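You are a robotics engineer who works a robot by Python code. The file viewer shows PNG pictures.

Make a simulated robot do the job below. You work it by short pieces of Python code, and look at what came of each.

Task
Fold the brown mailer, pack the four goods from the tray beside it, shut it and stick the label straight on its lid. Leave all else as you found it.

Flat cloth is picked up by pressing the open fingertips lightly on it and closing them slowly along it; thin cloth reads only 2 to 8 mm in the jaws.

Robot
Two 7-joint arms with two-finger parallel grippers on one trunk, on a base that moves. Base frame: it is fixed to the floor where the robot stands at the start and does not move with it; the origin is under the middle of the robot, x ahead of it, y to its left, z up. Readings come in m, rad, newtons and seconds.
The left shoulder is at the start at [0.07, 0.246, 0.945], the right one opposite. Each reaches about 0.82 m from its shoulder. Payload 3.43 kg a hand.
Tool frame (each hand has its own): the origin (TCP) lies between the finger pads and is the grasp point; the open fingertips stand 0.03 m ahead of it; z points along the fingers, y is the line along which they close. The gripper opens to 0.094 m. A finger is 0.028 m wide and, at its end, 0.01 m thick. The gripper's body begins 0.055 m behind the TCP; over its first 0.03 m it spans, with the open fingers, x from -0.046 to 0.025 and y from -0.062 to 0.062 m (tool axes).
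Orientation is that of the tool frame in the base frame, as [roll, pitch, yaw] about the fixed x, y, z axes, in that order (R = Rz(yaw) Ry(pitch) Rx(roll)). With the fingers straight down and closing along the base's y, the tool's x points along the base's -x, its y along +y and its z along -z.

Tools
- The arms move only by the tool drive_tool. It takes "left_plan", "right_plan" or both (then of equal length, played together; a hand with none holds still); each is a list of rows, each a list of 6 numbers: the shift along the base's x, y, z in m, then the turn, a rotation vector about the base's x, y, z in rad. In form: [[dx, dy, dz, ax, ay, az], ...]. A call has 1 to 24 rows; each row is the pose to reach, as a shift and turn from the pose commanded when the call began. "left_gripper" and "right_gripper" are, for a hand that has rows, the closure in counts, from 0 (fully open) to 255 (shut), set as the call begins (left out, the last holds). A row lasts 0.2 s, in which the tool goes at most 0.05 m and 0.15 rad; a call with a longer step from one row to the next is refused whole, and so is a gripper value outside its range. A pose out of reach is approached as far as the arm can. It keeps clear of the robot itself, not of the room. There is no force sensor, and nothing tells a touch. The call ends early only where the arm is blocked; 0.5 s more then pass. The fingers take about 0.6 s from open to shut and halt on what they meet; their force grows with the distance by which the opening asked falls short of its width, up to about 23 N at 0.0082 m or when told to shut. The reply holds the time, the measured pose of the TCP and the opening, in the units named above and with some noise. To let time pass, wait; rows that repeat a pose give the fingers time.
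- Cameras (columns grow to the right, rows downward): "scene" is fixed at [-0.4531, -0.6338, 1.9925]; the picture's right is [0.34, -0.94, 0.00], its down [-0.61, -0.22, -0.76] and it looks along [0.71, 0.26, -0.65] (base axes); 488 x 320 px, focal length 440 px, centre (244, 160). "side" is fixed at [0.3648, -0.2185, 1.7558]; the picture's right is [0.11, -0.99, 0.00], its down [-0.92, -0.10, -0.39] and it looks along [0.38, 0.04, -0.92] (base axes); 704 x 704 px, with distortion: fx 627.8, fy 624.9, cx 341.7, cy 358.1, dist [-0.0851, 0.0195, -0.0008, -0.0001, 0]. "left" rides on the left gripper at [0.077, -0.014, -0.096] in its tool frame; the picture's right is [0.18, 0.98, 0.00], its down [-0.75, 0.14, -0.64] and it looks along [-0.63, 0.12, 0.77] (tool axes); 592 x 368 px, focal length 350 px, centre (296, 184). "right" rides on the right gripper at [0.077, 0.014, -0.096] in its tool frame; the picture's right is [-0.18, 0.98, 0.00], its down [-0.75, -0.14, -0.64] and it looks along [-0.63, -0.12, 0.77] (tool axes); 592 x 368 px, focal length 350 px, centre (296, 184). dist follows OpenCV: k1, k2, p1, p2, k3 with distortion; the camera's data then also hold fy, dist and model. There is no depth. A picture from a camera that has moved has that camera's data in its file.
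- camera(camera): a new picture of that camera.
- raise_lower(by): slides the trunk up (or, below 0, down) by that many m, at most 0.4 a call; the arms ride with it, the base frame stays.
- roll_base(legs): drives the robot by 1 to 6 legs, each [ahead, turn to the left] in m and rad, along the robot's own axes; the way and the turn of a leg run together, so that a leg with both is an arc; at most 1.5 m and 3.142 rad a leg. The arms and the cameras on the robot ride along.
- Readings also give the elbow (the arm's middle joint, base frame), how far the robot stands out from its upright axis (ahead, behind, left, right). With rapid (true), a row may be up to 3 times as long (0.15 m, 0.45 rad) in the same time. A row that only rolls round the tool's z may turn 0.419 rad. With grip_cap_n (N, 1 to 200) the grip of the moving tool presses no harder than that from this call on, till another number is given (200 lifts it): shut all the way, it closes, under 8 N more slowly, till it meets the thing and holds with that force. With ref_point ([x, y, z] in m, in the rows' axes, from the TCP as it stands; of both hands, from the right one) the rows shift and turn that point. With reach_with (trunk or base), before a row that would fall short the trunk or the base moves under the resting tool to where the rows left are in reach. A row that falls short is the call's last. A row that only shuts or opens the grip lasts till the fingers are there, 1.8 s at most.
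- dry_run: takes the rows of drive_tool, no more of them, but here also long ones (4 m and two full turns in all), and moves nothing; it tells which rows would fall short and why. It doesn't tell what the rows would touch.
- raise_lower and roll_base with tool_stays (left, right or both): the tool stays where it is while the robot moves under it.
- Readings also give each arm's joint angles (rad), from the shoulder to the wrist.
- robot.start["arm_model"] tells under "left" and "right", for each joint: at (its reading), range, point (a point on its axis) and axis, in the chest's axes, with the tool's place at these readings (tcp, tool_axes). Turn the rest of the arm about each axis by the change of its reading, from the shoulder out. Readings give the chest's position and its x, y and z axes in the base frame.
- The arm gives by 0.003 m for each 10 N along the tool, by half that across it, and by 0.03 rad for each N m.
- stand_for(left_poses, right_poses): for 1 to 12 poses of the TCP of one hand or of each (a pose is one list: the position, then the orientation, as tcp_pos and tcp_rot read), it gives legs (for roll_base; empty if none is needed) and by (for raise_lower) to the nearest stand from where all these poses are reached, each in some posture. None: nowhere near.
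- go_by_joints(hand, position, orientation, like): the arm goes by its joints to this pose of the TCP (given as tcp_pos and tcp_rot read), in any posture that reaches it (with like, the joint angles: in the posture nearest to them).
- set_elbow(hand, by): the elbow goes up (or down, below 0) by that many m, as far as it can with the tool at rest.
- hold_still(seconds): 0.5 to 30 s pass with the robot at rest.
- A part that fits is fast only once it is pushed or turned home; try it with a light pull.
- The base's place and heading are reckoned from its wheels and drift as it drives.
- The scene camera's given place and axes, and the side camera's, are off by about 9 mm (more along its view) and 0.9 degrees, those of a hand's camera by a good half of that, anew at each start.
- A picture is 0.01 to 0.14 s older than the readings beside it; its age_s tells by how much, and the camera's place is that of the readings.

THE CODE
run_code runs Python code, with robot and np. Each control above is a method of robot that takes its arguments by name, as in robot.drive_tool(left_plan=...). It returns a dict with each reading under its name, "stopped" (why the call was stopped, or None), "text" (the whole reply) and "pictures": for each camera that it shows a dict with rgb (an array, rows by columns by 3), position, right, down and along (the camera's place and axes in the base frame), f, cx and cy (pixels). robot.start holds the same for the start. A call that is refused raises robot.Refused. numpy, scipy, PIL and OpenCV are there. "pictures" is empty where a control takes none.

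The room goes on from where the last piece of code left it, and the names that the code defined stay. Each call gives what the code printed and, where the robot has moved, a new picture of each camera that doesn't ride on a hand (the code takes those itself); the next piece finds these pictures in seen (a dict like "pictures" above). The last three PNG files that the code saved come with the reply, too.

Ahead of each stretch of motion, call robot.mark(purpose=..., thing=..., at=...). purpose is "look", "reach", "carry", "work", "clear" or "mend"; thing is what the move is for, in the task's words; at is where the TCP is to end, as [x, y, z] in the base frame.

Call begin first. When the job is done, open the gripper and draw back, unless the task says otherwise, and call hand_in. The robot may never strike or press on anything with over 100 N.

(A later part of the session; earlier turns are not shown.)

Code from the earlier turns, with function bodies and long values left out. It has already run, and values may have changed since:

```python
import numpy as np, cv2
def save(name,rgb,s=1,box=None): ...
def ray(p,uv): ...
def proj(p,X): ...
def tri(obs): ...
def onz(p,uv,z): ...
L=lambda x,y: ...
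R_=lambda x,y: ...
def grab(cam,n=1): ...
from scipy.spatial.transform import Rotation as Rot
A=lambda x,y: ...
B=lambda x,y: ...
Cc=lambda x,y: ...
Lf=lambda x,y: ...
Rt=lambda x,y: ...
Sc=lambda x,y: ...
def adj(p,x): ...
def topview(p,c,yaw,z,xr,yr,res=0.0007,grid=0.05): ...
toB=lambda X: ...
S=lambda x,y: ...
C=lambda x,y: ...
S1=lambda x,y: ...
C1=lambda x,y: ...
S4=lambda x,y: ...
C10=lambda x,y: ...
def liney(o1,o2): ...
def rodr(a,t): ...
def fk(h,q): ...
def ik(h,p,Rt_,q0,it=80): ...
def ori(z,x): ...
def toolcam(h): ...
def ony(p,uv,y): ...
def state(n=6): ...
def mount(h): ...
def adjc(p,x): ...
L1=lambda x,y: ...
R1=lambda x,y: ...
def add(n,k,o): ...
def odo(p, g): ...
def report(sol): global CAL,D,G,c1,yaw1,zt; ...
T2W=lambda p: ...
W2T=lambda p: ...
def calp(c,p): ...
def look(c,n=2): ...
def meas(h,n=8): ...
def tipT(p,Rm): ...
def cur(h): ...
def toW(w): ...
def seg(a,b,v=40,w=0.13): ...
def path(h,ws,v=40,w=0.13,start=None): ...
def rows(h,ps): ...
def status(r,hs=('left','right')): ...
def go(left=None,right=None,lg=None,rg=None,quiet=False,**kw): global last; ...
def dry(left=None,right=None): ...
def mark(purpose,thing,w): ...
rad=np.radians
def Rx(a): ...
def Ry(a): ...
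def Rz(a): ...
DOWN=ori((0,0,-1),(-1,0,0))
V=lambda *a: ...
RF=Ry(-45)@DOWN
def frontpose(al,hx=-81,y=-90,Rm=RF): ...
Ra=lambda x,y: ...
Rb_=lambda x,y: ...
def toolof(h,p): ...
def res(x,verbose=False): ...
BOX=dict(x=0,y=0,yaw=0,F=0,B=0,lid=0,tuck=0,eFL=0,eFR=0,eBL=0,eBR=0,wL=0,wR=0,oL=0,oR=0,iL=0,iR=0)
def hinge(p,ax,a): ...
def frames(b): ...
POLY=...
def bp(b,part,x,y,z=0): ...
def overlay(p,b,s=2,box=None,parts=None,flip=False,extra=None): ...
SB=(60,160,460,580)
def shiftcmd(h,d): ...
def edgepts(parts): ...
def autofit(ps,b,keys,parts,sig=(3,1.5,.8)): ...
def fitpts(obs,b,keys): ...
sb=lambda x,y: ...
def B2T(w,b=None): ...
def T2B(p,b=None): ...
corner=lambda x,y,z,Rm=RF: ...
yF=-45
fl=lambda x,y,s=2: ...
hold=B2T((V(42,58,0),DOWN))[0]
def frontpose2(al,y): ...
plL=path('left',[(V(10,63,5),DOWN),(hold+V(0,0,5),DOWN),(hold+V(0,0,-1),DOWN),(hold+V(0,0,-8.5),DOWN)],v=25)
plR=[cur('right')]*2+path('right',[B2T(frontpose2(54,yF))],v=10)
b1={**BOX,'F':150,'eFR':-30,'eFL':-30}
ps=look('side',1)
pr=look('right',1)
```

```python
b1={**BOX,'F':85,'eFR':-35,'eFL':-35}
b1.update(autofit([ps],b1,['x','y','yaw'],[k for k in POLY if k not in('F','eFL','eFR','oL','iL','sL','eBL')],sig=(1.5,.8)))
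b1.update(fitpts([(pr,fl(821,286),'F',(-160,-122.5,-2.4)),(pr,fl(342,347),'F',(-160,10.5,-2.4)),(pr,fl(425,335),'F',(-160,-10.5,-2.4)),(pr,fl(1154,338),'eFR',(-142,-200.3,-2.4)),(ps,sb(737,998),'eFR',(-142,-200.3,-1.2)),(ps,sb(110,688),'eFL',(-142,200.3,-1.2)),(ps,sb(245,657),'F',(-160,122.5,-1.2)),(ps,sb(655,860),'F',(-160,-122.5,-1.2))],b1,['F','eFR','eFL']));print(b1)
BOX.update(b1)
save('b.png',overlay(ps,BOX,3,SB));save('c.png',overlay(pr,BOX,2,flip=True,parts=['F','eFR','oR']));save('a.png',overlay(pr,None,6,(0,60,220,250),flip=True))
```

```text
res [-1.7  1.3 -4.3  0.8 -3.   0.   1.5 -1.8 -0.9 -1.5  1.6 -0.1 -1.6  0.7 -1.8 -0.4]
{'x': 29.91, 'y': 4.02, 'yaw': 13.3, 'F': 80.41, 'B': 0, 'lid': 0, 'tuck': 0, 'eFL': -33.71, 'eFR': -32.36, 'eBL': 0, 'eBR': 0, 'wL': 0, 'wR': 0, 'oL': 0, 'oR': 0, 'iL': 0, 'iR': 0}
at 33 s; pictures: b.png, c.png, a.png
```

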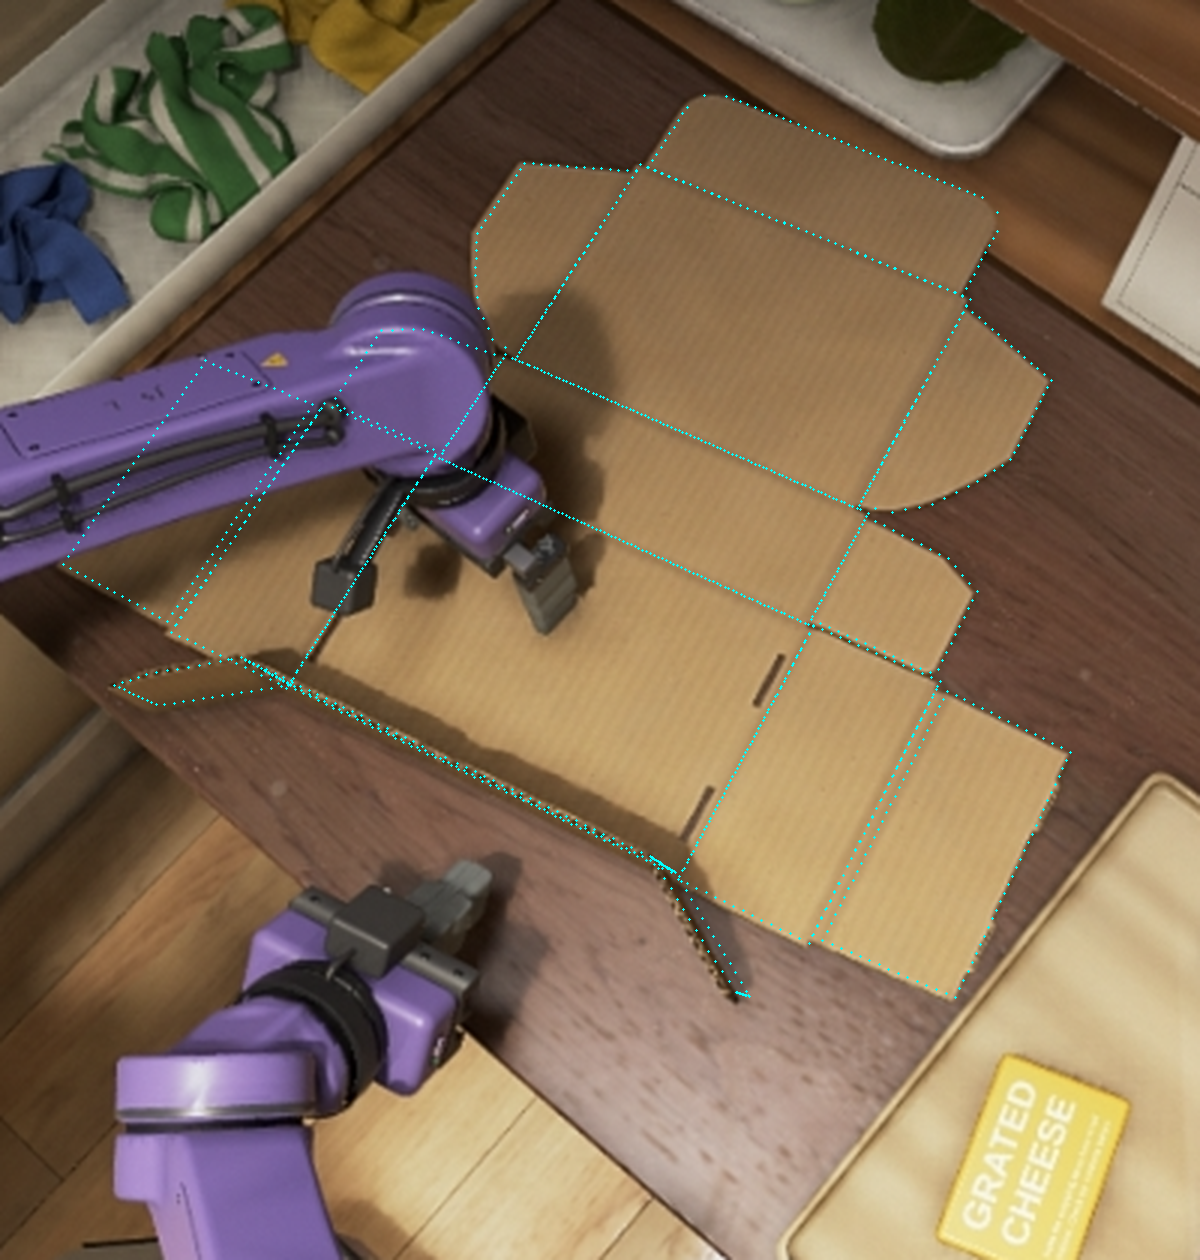

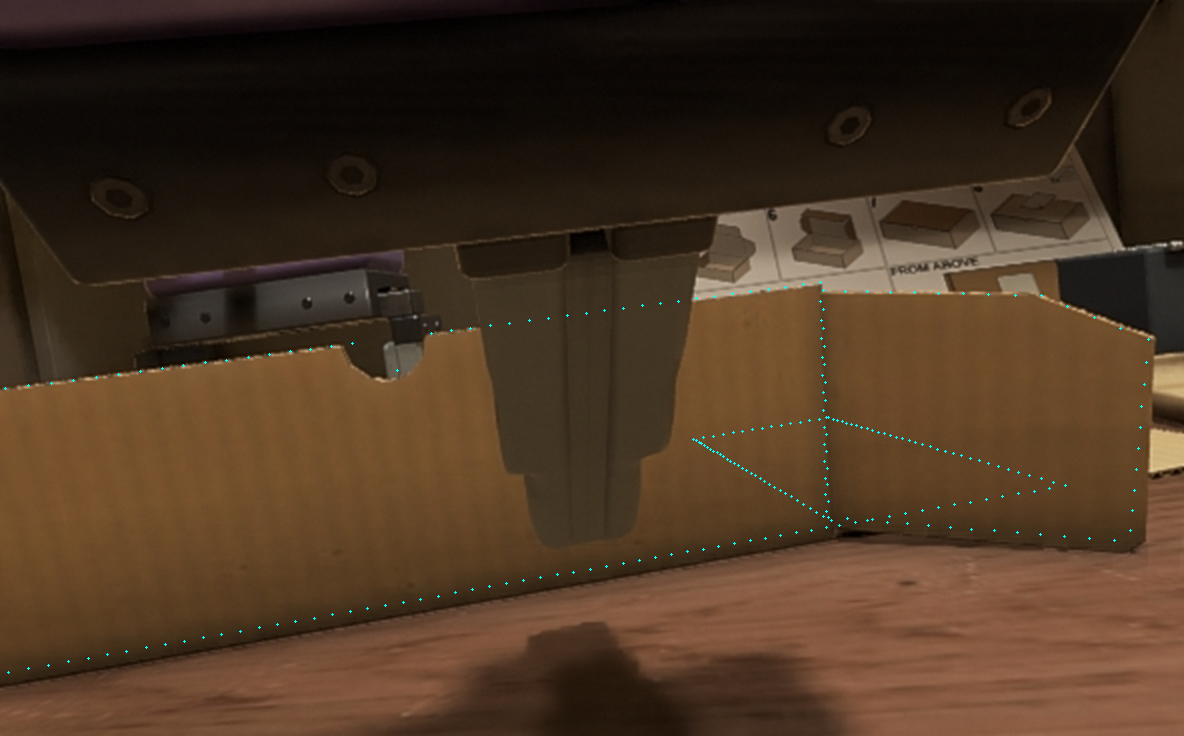

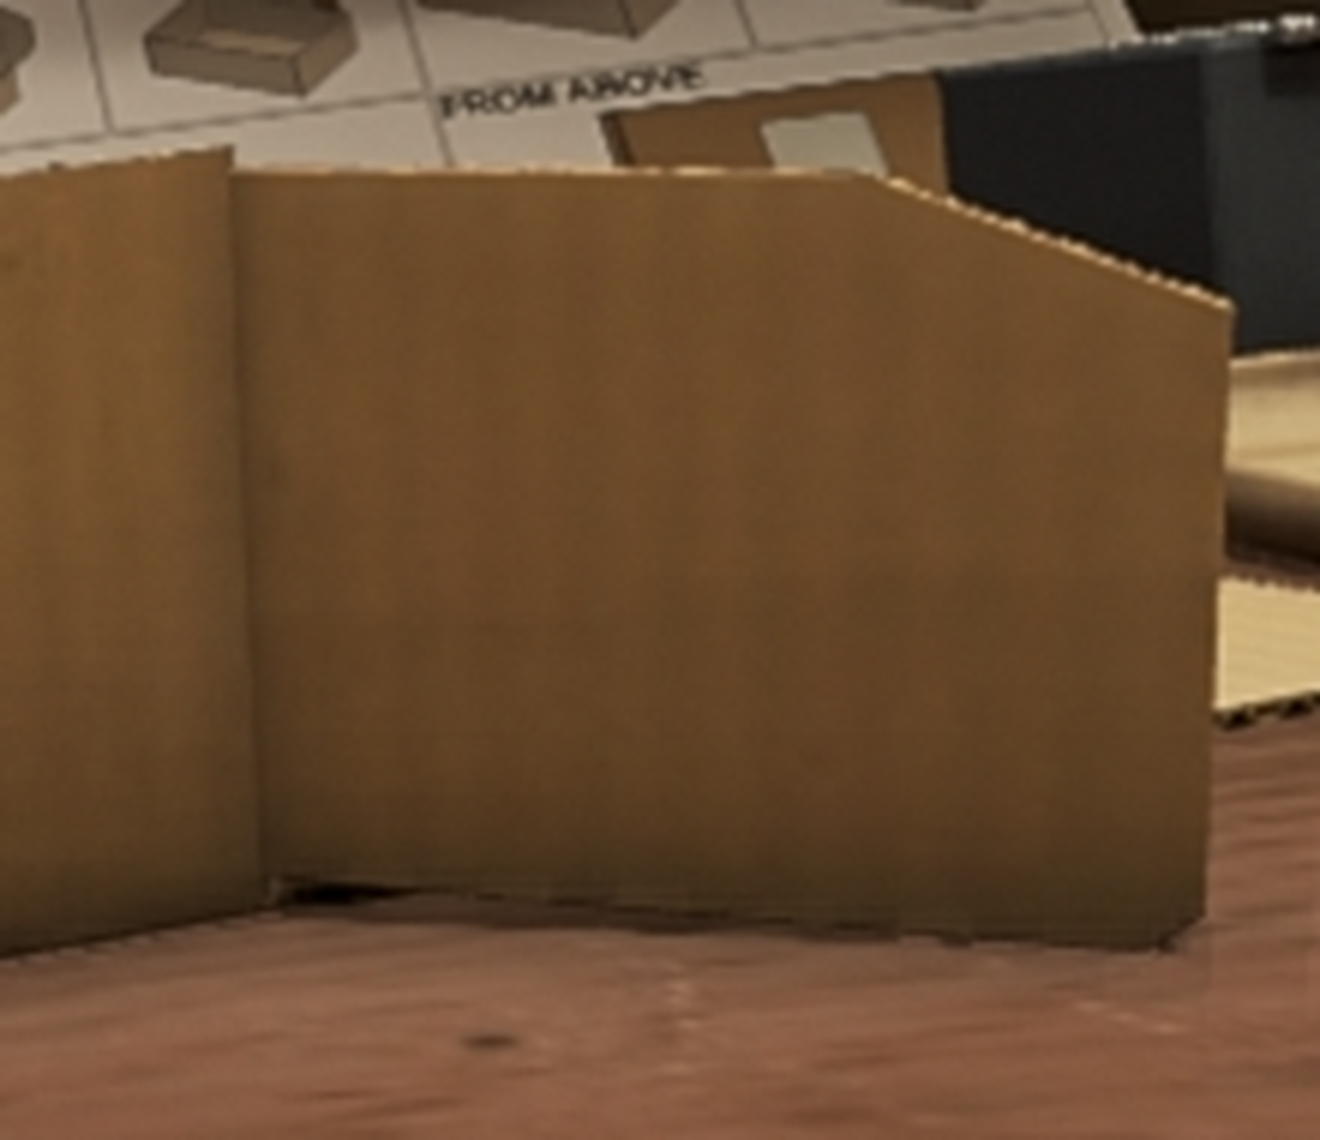

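```python
from scipy.spatial import cKDTree
_all=edgepts.__call__(list(POLY)) if 'ALLE' not in globals() else ALLE
ALLE=_all
def edgepts(parts):
    out={}
    for k in parts:
        ps_,ts=ALLE[k];o=np.concatenate([ALLE[j][0] for j in ALLE if j!=k]);d=cKDTree(o).query(ps_)[0];m=d>4
        if m.any(): out[k]=(ps_[m],ts[m])
    return out
FLAT=[k for k in POLY if k not in('F','eFL','eFR')]
BOX.update(autofit([ps],{**BOX,'x':28},['x','y','yaw'],FLAT,sig=(1.5,.8)))
BOX.update(fitpts([(pr,fl(821,286),'F',(-160,-122.5,-2.4)),(pr,fl(342,347),'F',(-160,10.5,-2.4)),(pr,fl(425,335),'F',(-160,-10.5,-2.4)),(pr,fl(1154,338),'eFR',(-142,-200.3,-2.4)),(ps,sb(737,998),'eFR',(-142,-200.3,-1.2)),(ps,sb(110,688),'eFL',(-142,200.3,-1.2)),(ps,sb(245,657),'F',(-160,122.5,-1.2)),(ps,sb(655,860),'F',(-160,-122.5,-1.2))],BOX,['F','eFR','eFL']));print(BOX)
LX=Rz(-90)@DOWN
def pinchF(g,r=32,h=0,y=0,b=None,roll=0):
    return B2T((V(-81.5-r*np.cos(rad(g)),y,h-1.2+r*np.sin(rad(g))),Rx(roll)@Ry(g-90)@LX),b)
GOAL=dict(x=-55,y=10,yaw=-12)
def fromb(b,cam): return ori(-np.array(b,float),cam)
RW0=fromb((-0.2,-0.84,0.5),(0,0,1))
wait=B2T((V(225,-245,75),RW0),GOAL)
plL=path('left',[(cur('left')[0]+V(-5,-3,45),Rz(-15)@DOWN),(pinchF(82,r=100)[0]+V(55,20,0),Rz(-55)@DOWN),pinchF(82,r=98),pinchF(82,r=32)],v=35,w=0.14)
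plR=path('right',[(V(-110,-150,125),Rz(25)@RF),(V(-20,-230,125),Rot.from_matrix([Rz(25)@RF,wait[1]]).mean().as_matrix()),wait],v=40,w=0.14)
print(len(plL),len(plR),wait)
dry(left=plL,right=plR)
dry(left=[pinchF(82,r=98),pinchF(82),pinchF(60,h=85,b=GOAL,roll=-4),pinchF(80,b=GOAL)],right=[plR[3],plR[10],wait,B2T((V(225,-140,14),RW0),GOAL),B2T((V(110,-100,130),fromb((.37,-.8,.47),(.3,0,1))),GOAL),B2T((V(60,-50,110),fromb((.37,-.75,.55),(.3,0,1))),GOAL)])
```

```text
res [-1.   1.5 -2.6  0.8 -1.5  0.1  1.2 -0.8 -1.5 -1.3  0.6 -0.  -2.4  1.1 -2.4 -0.3]
{'x': 27.97, 'y': 4.48, 'yaw': 13.44, 'F': 81.07, 'B': 0, 'lid': 0, 'tuck': 0, 'eFL': -33.07, 'eFR': -32.35, 'eBL': 0, 'eBR': 0, 'wL': 0, 'wR': 0, 'oL': 0, 'oR': 0, 'iL': 0, 'iR': 0}
12 24 (array([ 114.1448, -276.4263,   75.    ]), array([[ 0.2149,  0.9034,  0.3711],
       [ 0.4527, -0.4288,  0.7818],
       [ 0.8654,  0.    , -0.5011]]))
every row is in reach
every row is in reach
at 33 s; pictures: scene, side
```

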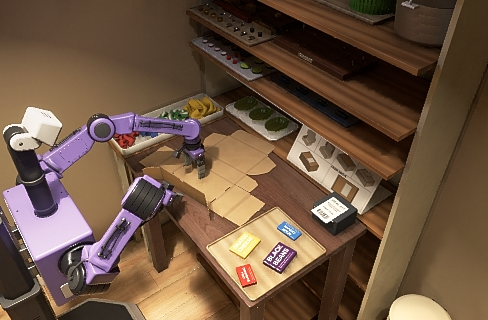

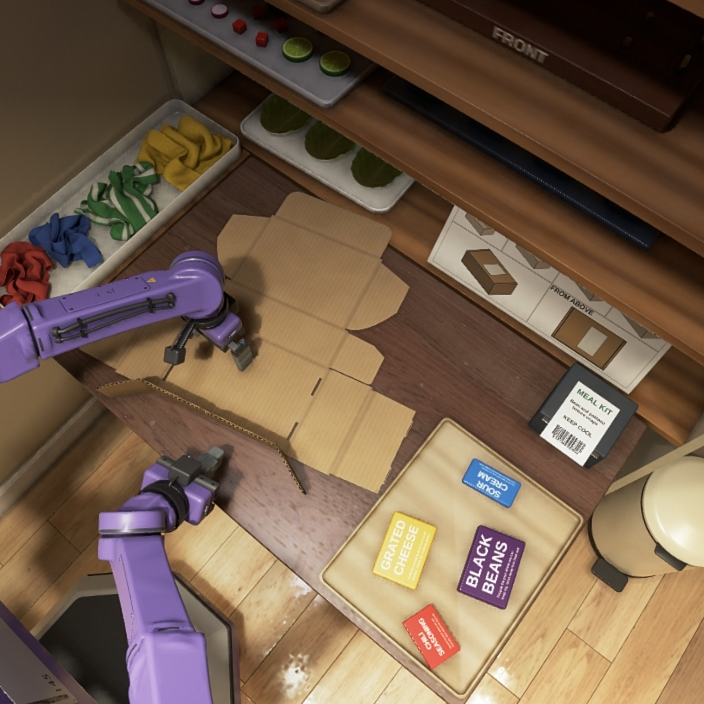

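```python
mark('reach','front wall of the mailer',pinchF(81.5))
plL=path('left',[(cur('left')[0]+V(-5,-3,45),Rz(-15)@DOWN),(pinchF(81.5,r=100)[0]+V(55,20,0),Rz(-55)@DOWN),pinchF(81.5,r=98),pinchF(81.5,r=32)+(22,)],v=22,w=0.10)
print(len(plL))
go(left=plL,right=plR,lg=150,quiet=True)
go(left=[cur('left')],lg=255)
pl_=look('left',1)
save('a.png',overlay(look('side',1),BOX,3,SB));save('b.png',overlay(pl_,BOX,2,flip=True,parts=['F','eFR','base']));save('c.png',overlay(look('right',1),BOX,2))
```

```text
18
left tip [-55.1 -16.2  32.3] off [ 0.8 -0.6  1.8] rot off [0.  0.2 0.1] w 0.0072 q [2.377, 0.127, 0.738, 1.553, -0.442, -1.236, -0.091] elbow [-309.  193.  375.]
right tip [ 113.  -274.4   74.9] off [-1.1  2.  -0.1] rot off [ 0.1 -0.   0.2] w 0.0 q [1.927, 0.691, 0.878, 1.026, 0.286, -1.077, 1.97] elbow [-296. -482.  246.]
t 39.5
at 40 s; pictures: scene, side, a.png, b.png, c.png
```

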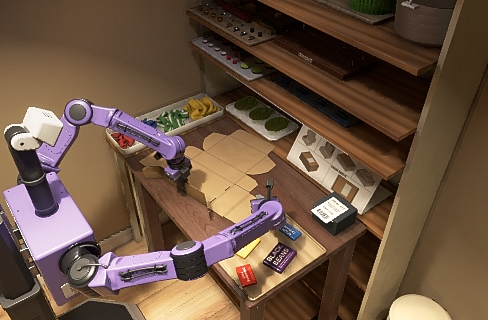

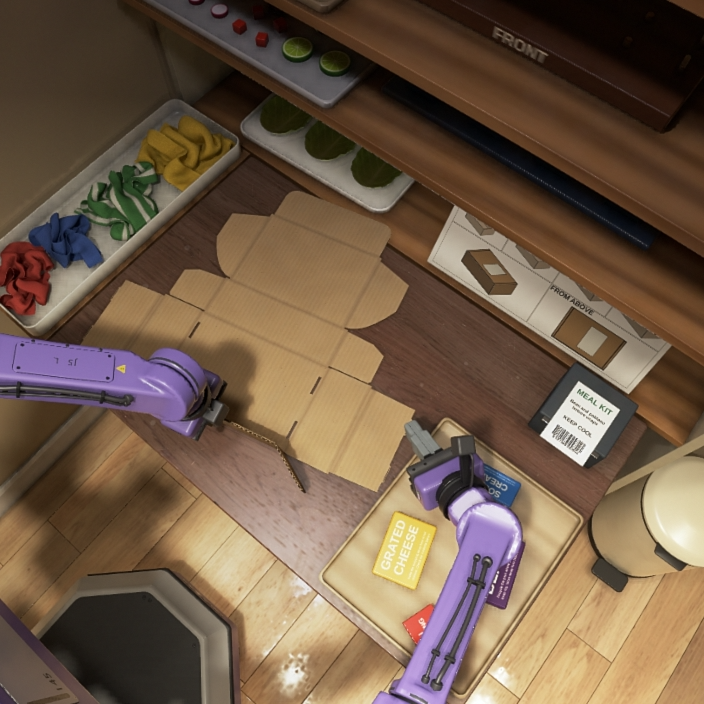

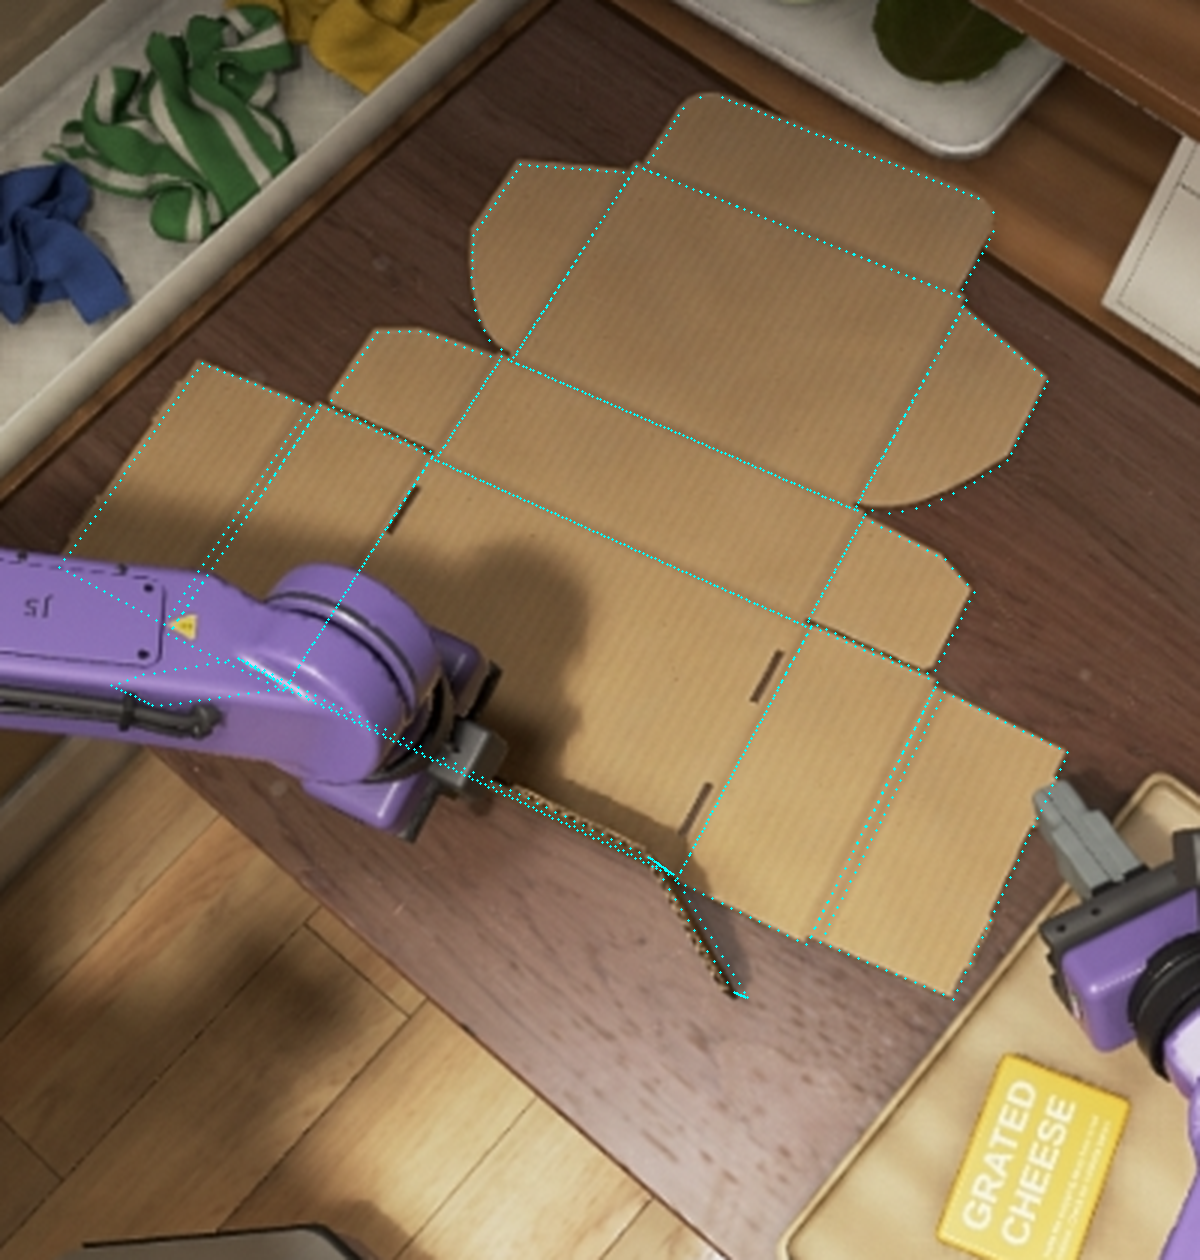

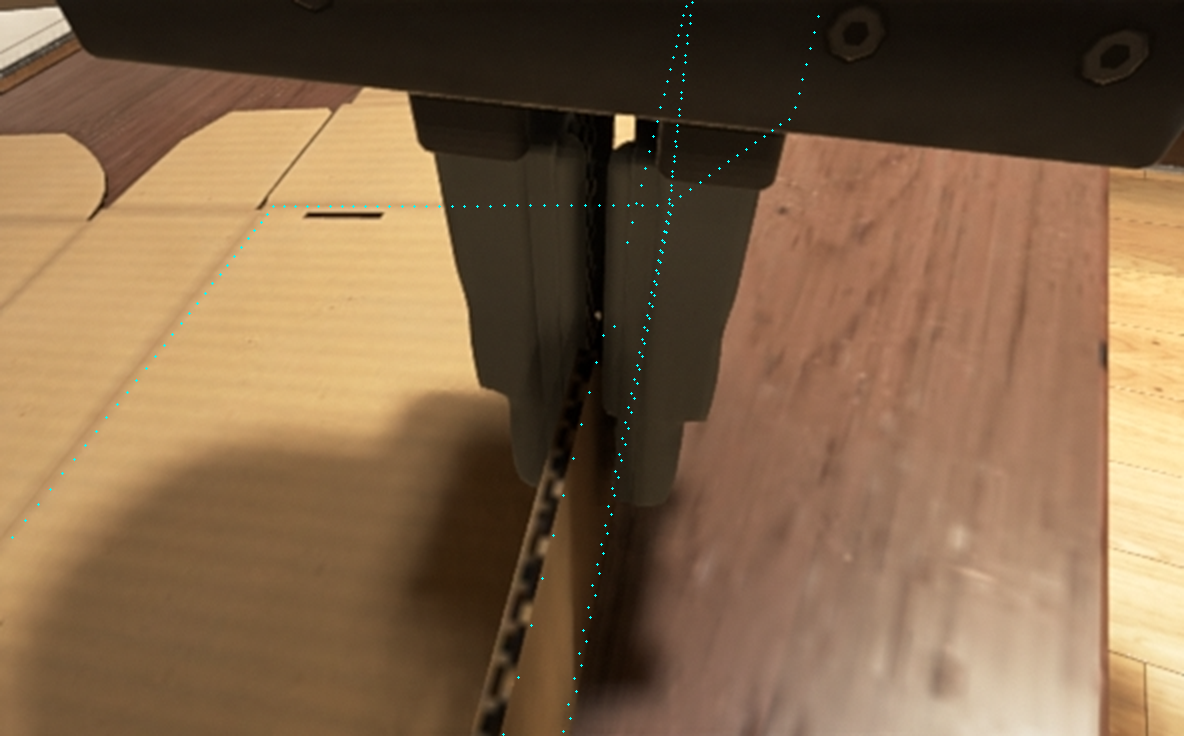

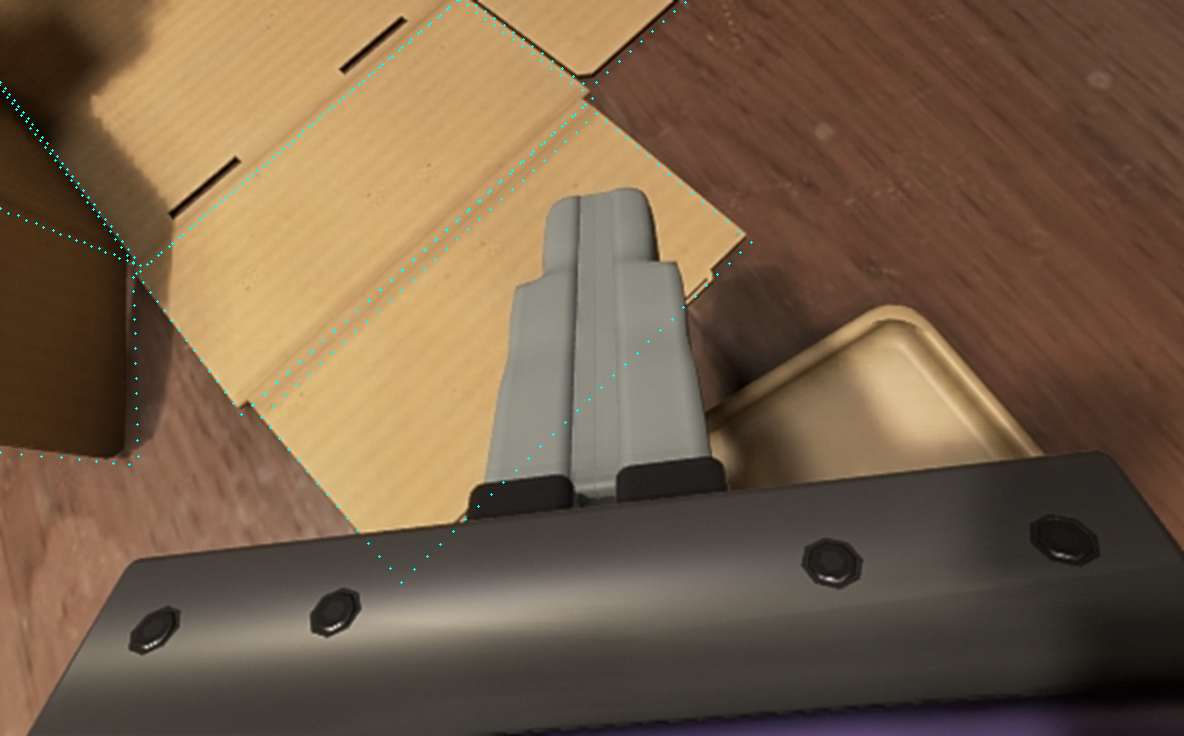

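```python
b0=dict(BOX)
def mix(a,b,t): return {k:a[k]+(b[k]-a[k])*t for k in('x','y','yaw')}
ts=[.04,.12,.22,.34,.47,.6,.72,.83,.92,.98,1]
plL=[pinchF(81.5-21.5*t,h=85*t*t+4*min(1,t*8),b=mix(b0,GOAL,t),roll=-4*t) for t in ts]
mark('carry','brown mailer',plL[-1])
go(left=plL)
BOX.update(GOAL)
ps=look('side',1);pr=look('right',1)
save('a.png',overlay(ps,None,3,SB));save('b.png',overlay(look('left',1),None,2,flip=True));save('c.png',overlay(pr,None,2))
```

```text
left tip [-149.5   30.9  116.3] off [0.9 0.6 0.8] rot off [-0.   0.5  0.3] w 0.0071 q [2.761, 0.691, 0.829, 2.272, -0.962, -1.061, -0.147] elbow [-420.  344.  398.]
right tip [ 114.  -274.4   74. ] off [-0.1  2.1 -1. ] rot off [ 0.1 -0.   0.2] w 0.0 q [1.929, 0.693, 0.878, 1.031, 0.286, -1.073, 1.97] elbow [-296. -482.  247.]
t 42.4
at 42 s; pictures: scene, side, a.png, b.png, c.png
```

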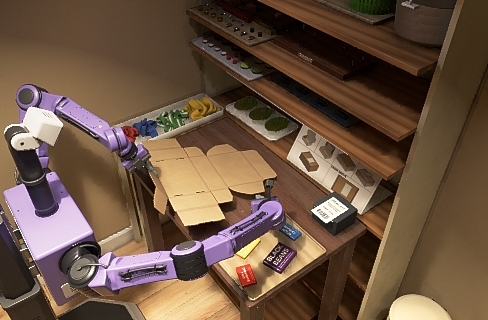

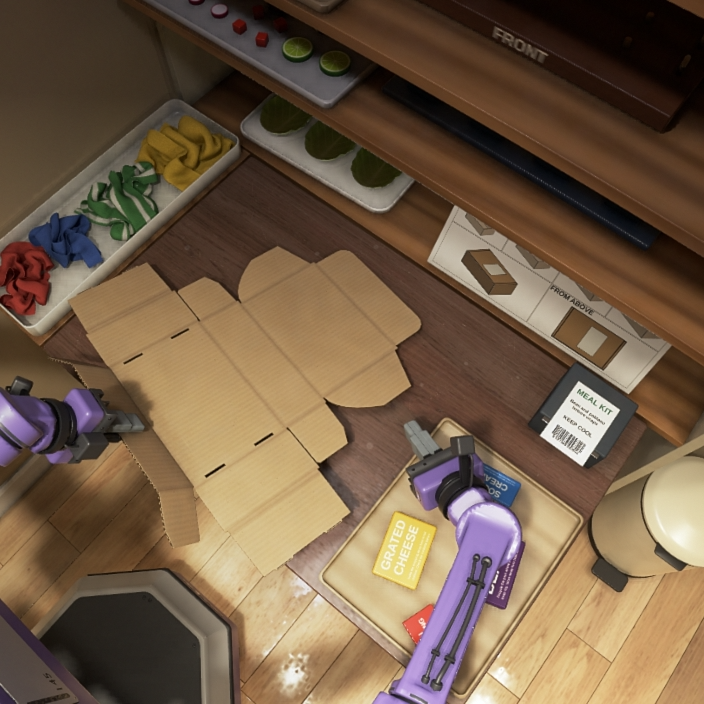

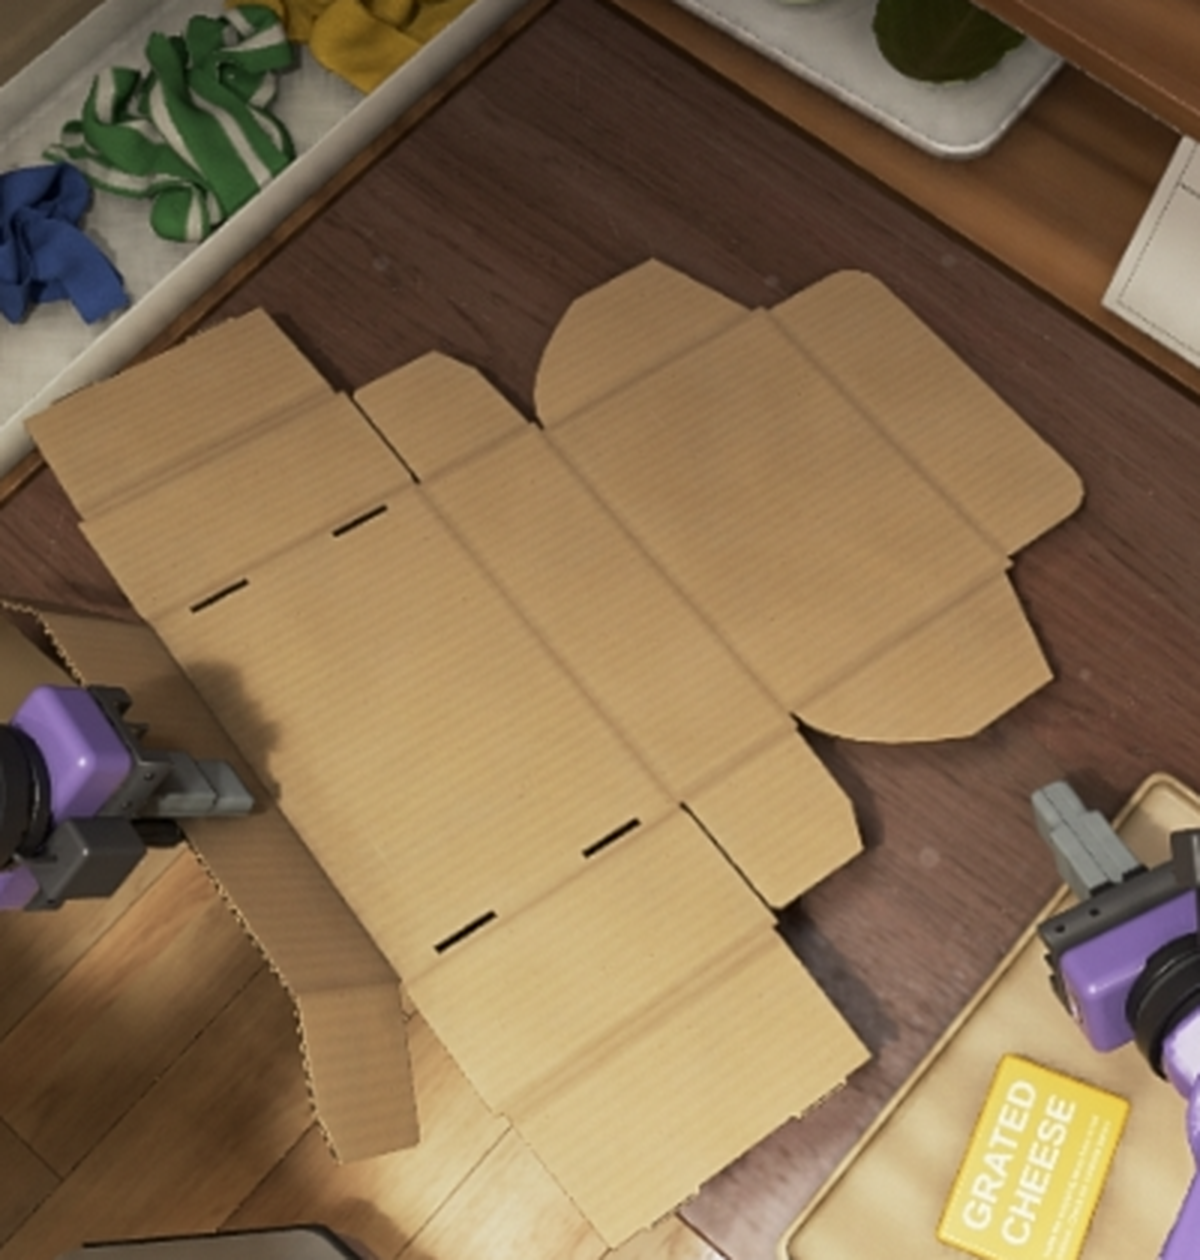

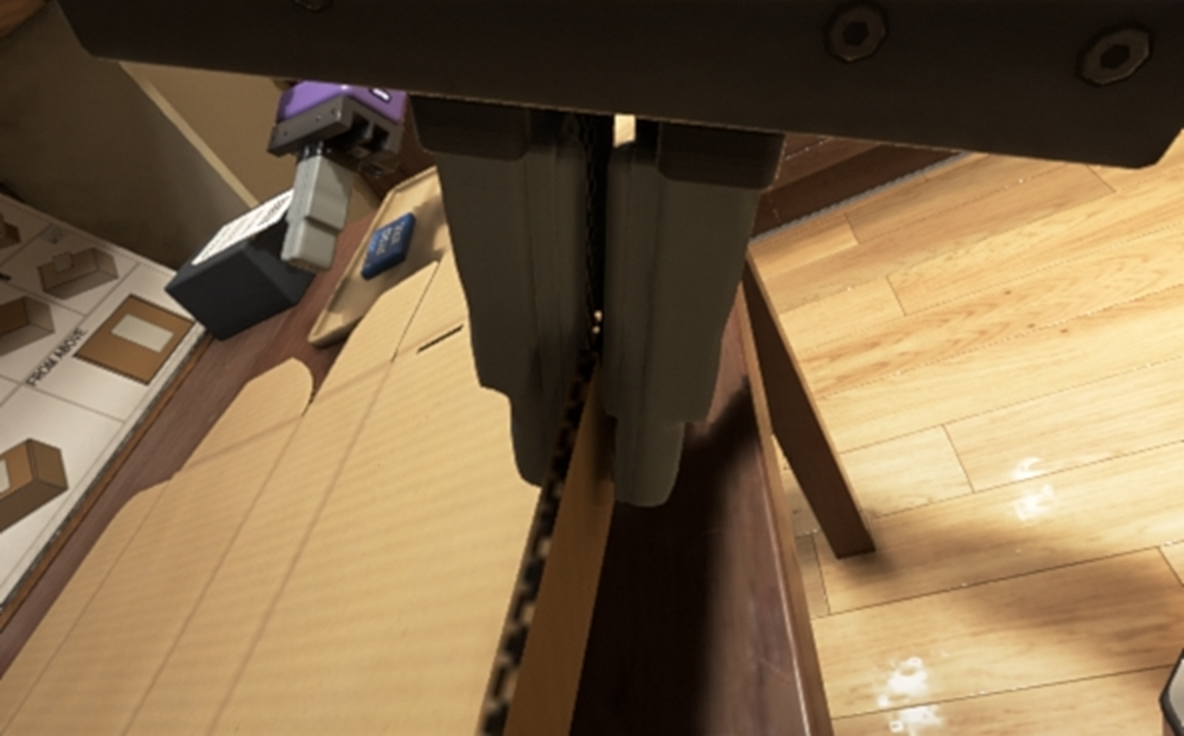

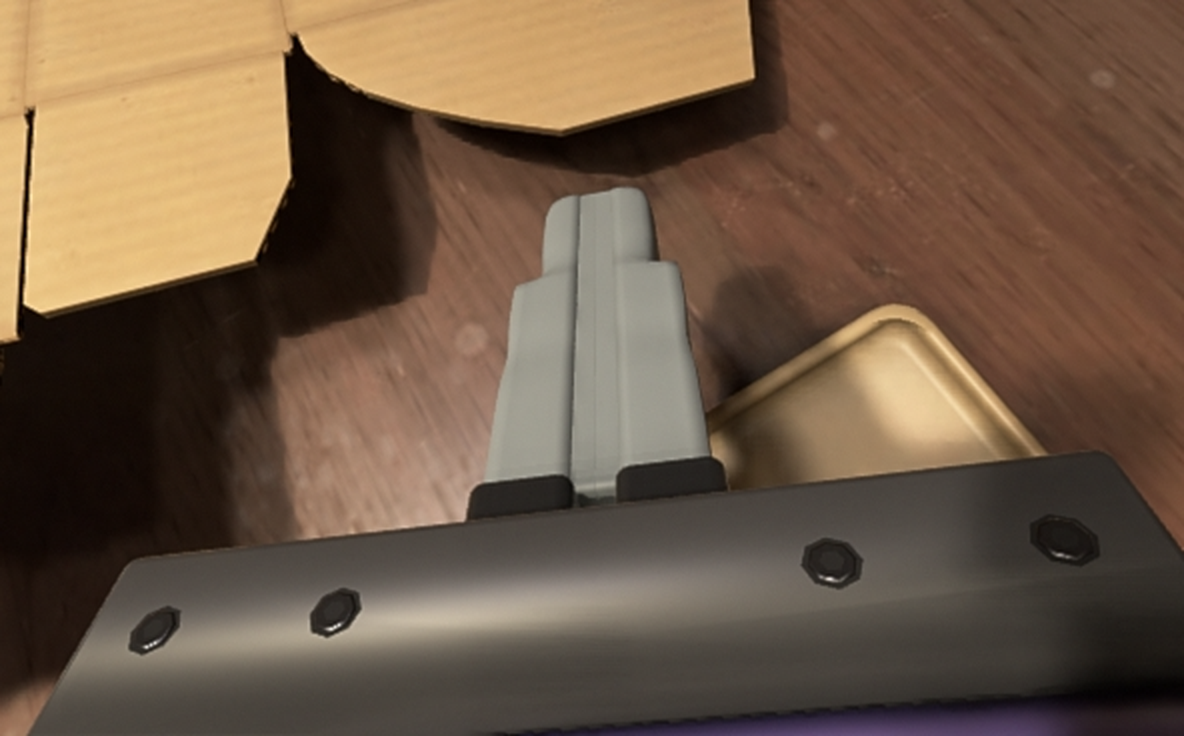

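```python
def triT(*o):
    X,e=tri(o);return W2T(X).round(1),np.abs(e).max()
for n,a,b in [('wing tip',(1053,679),(754,78)),('wing near',(973,737),(563,131)),('lid hinge',(790,713),(294,35)),('BR',(682,802),(32,108)),('ear tip',(863,848),(258,262)),('outer',(779,926),(19,338))]:
    X,e=triT((ps,sb(*a)),(pr,(b[0]/2,b[1]/2)));print(n,X,T2B(X).round(1),e)
def frames6(b):
    f=frames({**b,'x':0,'y':0,'yaw':0});M=np.eye(4);M[:3,:3]=Rz(b['yaw'])@Rx(b.get('roll',0))@Ry(-b.get('pitch',0));M[:3,3]=[b['x'],b['y'],b.get('z',0)]
    return {k:M@v for k,v in f.items()}
_fr0=frames
def frames(b):
    f=_fr0({**b,'x':0,'y':0,'yaw':0,'z':0});M=np.eye(4);M[:3,:3]=Rz(b['yaw'])@Rx(b.get('roll',0))@Ry(-b.get('pitch',0));M[:3,3]=[b['x'],b['y'],b.get('z',0)]
    return {k:M@v for k,v in f.items()}
r2=lambda x,y:(x/2,y/2)
b1={**BOX,'z':60,'pitch':-10,'roll':-4,'F':55}
b1.update(fitpts([(ps,sb(1053,679),'wR',(289,-183.5)),(pr,r2(754,78),'wR',(289,-183.5)),(ps,sb(790,713),'lid',(161.5,-116)),(pr,r2(294,35),'lid',(161.5,-116)),(ps,sb(682,802),'base',(83,-124)),(pr,r2(32,108),'base',(83,-124)),(ps,sb(863,848),'eBR',(142,-200.5)),(pr,r2(258,262),'eBR',(142,-200.5)),
 (ps,sb(654,259),'wL',(289,183)),(ps,sb(418,484),'base',(83,124)),(ps,sb(192,610),'base',(-60.3,119.7)),(ps,sb(436,949),'base',(-60.3,-119.7)),(ps,sb(872,1056),'iR',(76,-287.5)),(ps,sb(613,1247),'iR',(-76,-287.5)),(ps,sb(262,308),'iL',(76,287.5)),(ps,sb(26,424),'iL',(-76,287.5)),(ps,sb(300,995),'F',(-160,-122.5)),(ps,sb(340,1161),'eFR',(-142,-200.3)),(ps,sb(1013,565),'lid',(319,-115.5))],b1,['x','y','z','yaw','pitch','roll','B','lid','F','oR','oL','eFR']));print(b1)
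```

```text
wing tip [ 186.3 -229.2   34.4] [ 285.8 -183.8   34.4] 0.4
wing near [ 129.7 -217.2   42.8] [ 227.9 -183.8   42.8] 0.1
lid hinge [  77.  -134.5   47.4] [ 159.2 -113.9   47.4] 0.6
BR [   0.4 -127.1   63.8] [  82.7 -122.6   63.8] 1.0
ear tip [  41.3 -213.5   57.1] [ 140.7 -198.6   57.1] 2.1
outer [ -17.6 -207.3   68.5] [  81.8 -204.8   68.5] 1.0
res [-0.1 -0.2 -0.7 -0.1  0.5  0.6  0.1 -0.2 -0.3  0.6  0.2 -0.3  0.2  1.3  0.3 -0.5  0.5 -0.1  0.4 -0.6  0.3  0.1  0.6  0.9  0.3 -0.4  0.1  0.5  0.3  0.5 -0.3
 -0.4 -0.7 -1.3  0.1  1.1 -0.5  0.1]
{'x': -54.03, 'y': 11.84, 'yaw': -11.87, 'F': 50.99, 'B': 0.48, 'lid': 2.64, 'tuck': 0, 'eFL': -33.07, 'eFR': -34.91, 'eBL': 0, 'eBR': 0, 'wL': 0, 'wR': 0, 'oL': -1.38, 'oR': 1.44, 'iL': 0, 'iR': 0, 'z': 71.91, 'pitch': -11.3, 'roll': -3.58}
at 42 s; pictures: none, as the robot has not moved
```

```python
BOX.update(x=-54.5,y=11,yaw=-12,eFR=-34,eFL=-34,F=81)
under=B2T((V(228,-150,14),RW0))
mark('reach','lid of the mailer',under)
plR=path('right',[B2T((V(225,-215,32),RW0)),B2T((V(226,-185,15),RW0)),under+(18,)],v=28)
plL=[cur('left')]*(len(plR)-1)+[pinchF(60+23*t,h=89*(1-t)+1.5*t,b=GOAL,roll=-4*(1-t)) for t in(.1,.3,.5,.7,.87,.96,1)]
go(left=plL,right=plR)
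ps=look('side',1);pr=look('right',1)
save('a.png',overlay(ps,BOX,3,SB));save('b.png',overlay(look('left',1),None,2,flip=True));save('c.png',overlay(pr,None,2))
```

```text
left tip [-136.8   28.    34.2] off [1.8 0.3 2.1] rot off [-0.5 -0.4  0.5] w 0.0071 q [2.459, 0.485, 0.836, 1.983, -0.663, -1.237, -0.333] elbow [-343.  292.  374.]
right tip [ 136.5 -183.    13.9] off [-0.8  0.1 -0.1] rot off [ 0.1 -0.   0.2] w 0.0 q [1.766, 0.492, 0.93, 0.942, 0.29, -0.892, 1.88] elbow [-260. -431.  216.]
t 45.2
at 45 s; pictures: scene, side, a.png, b.png, c.png
```

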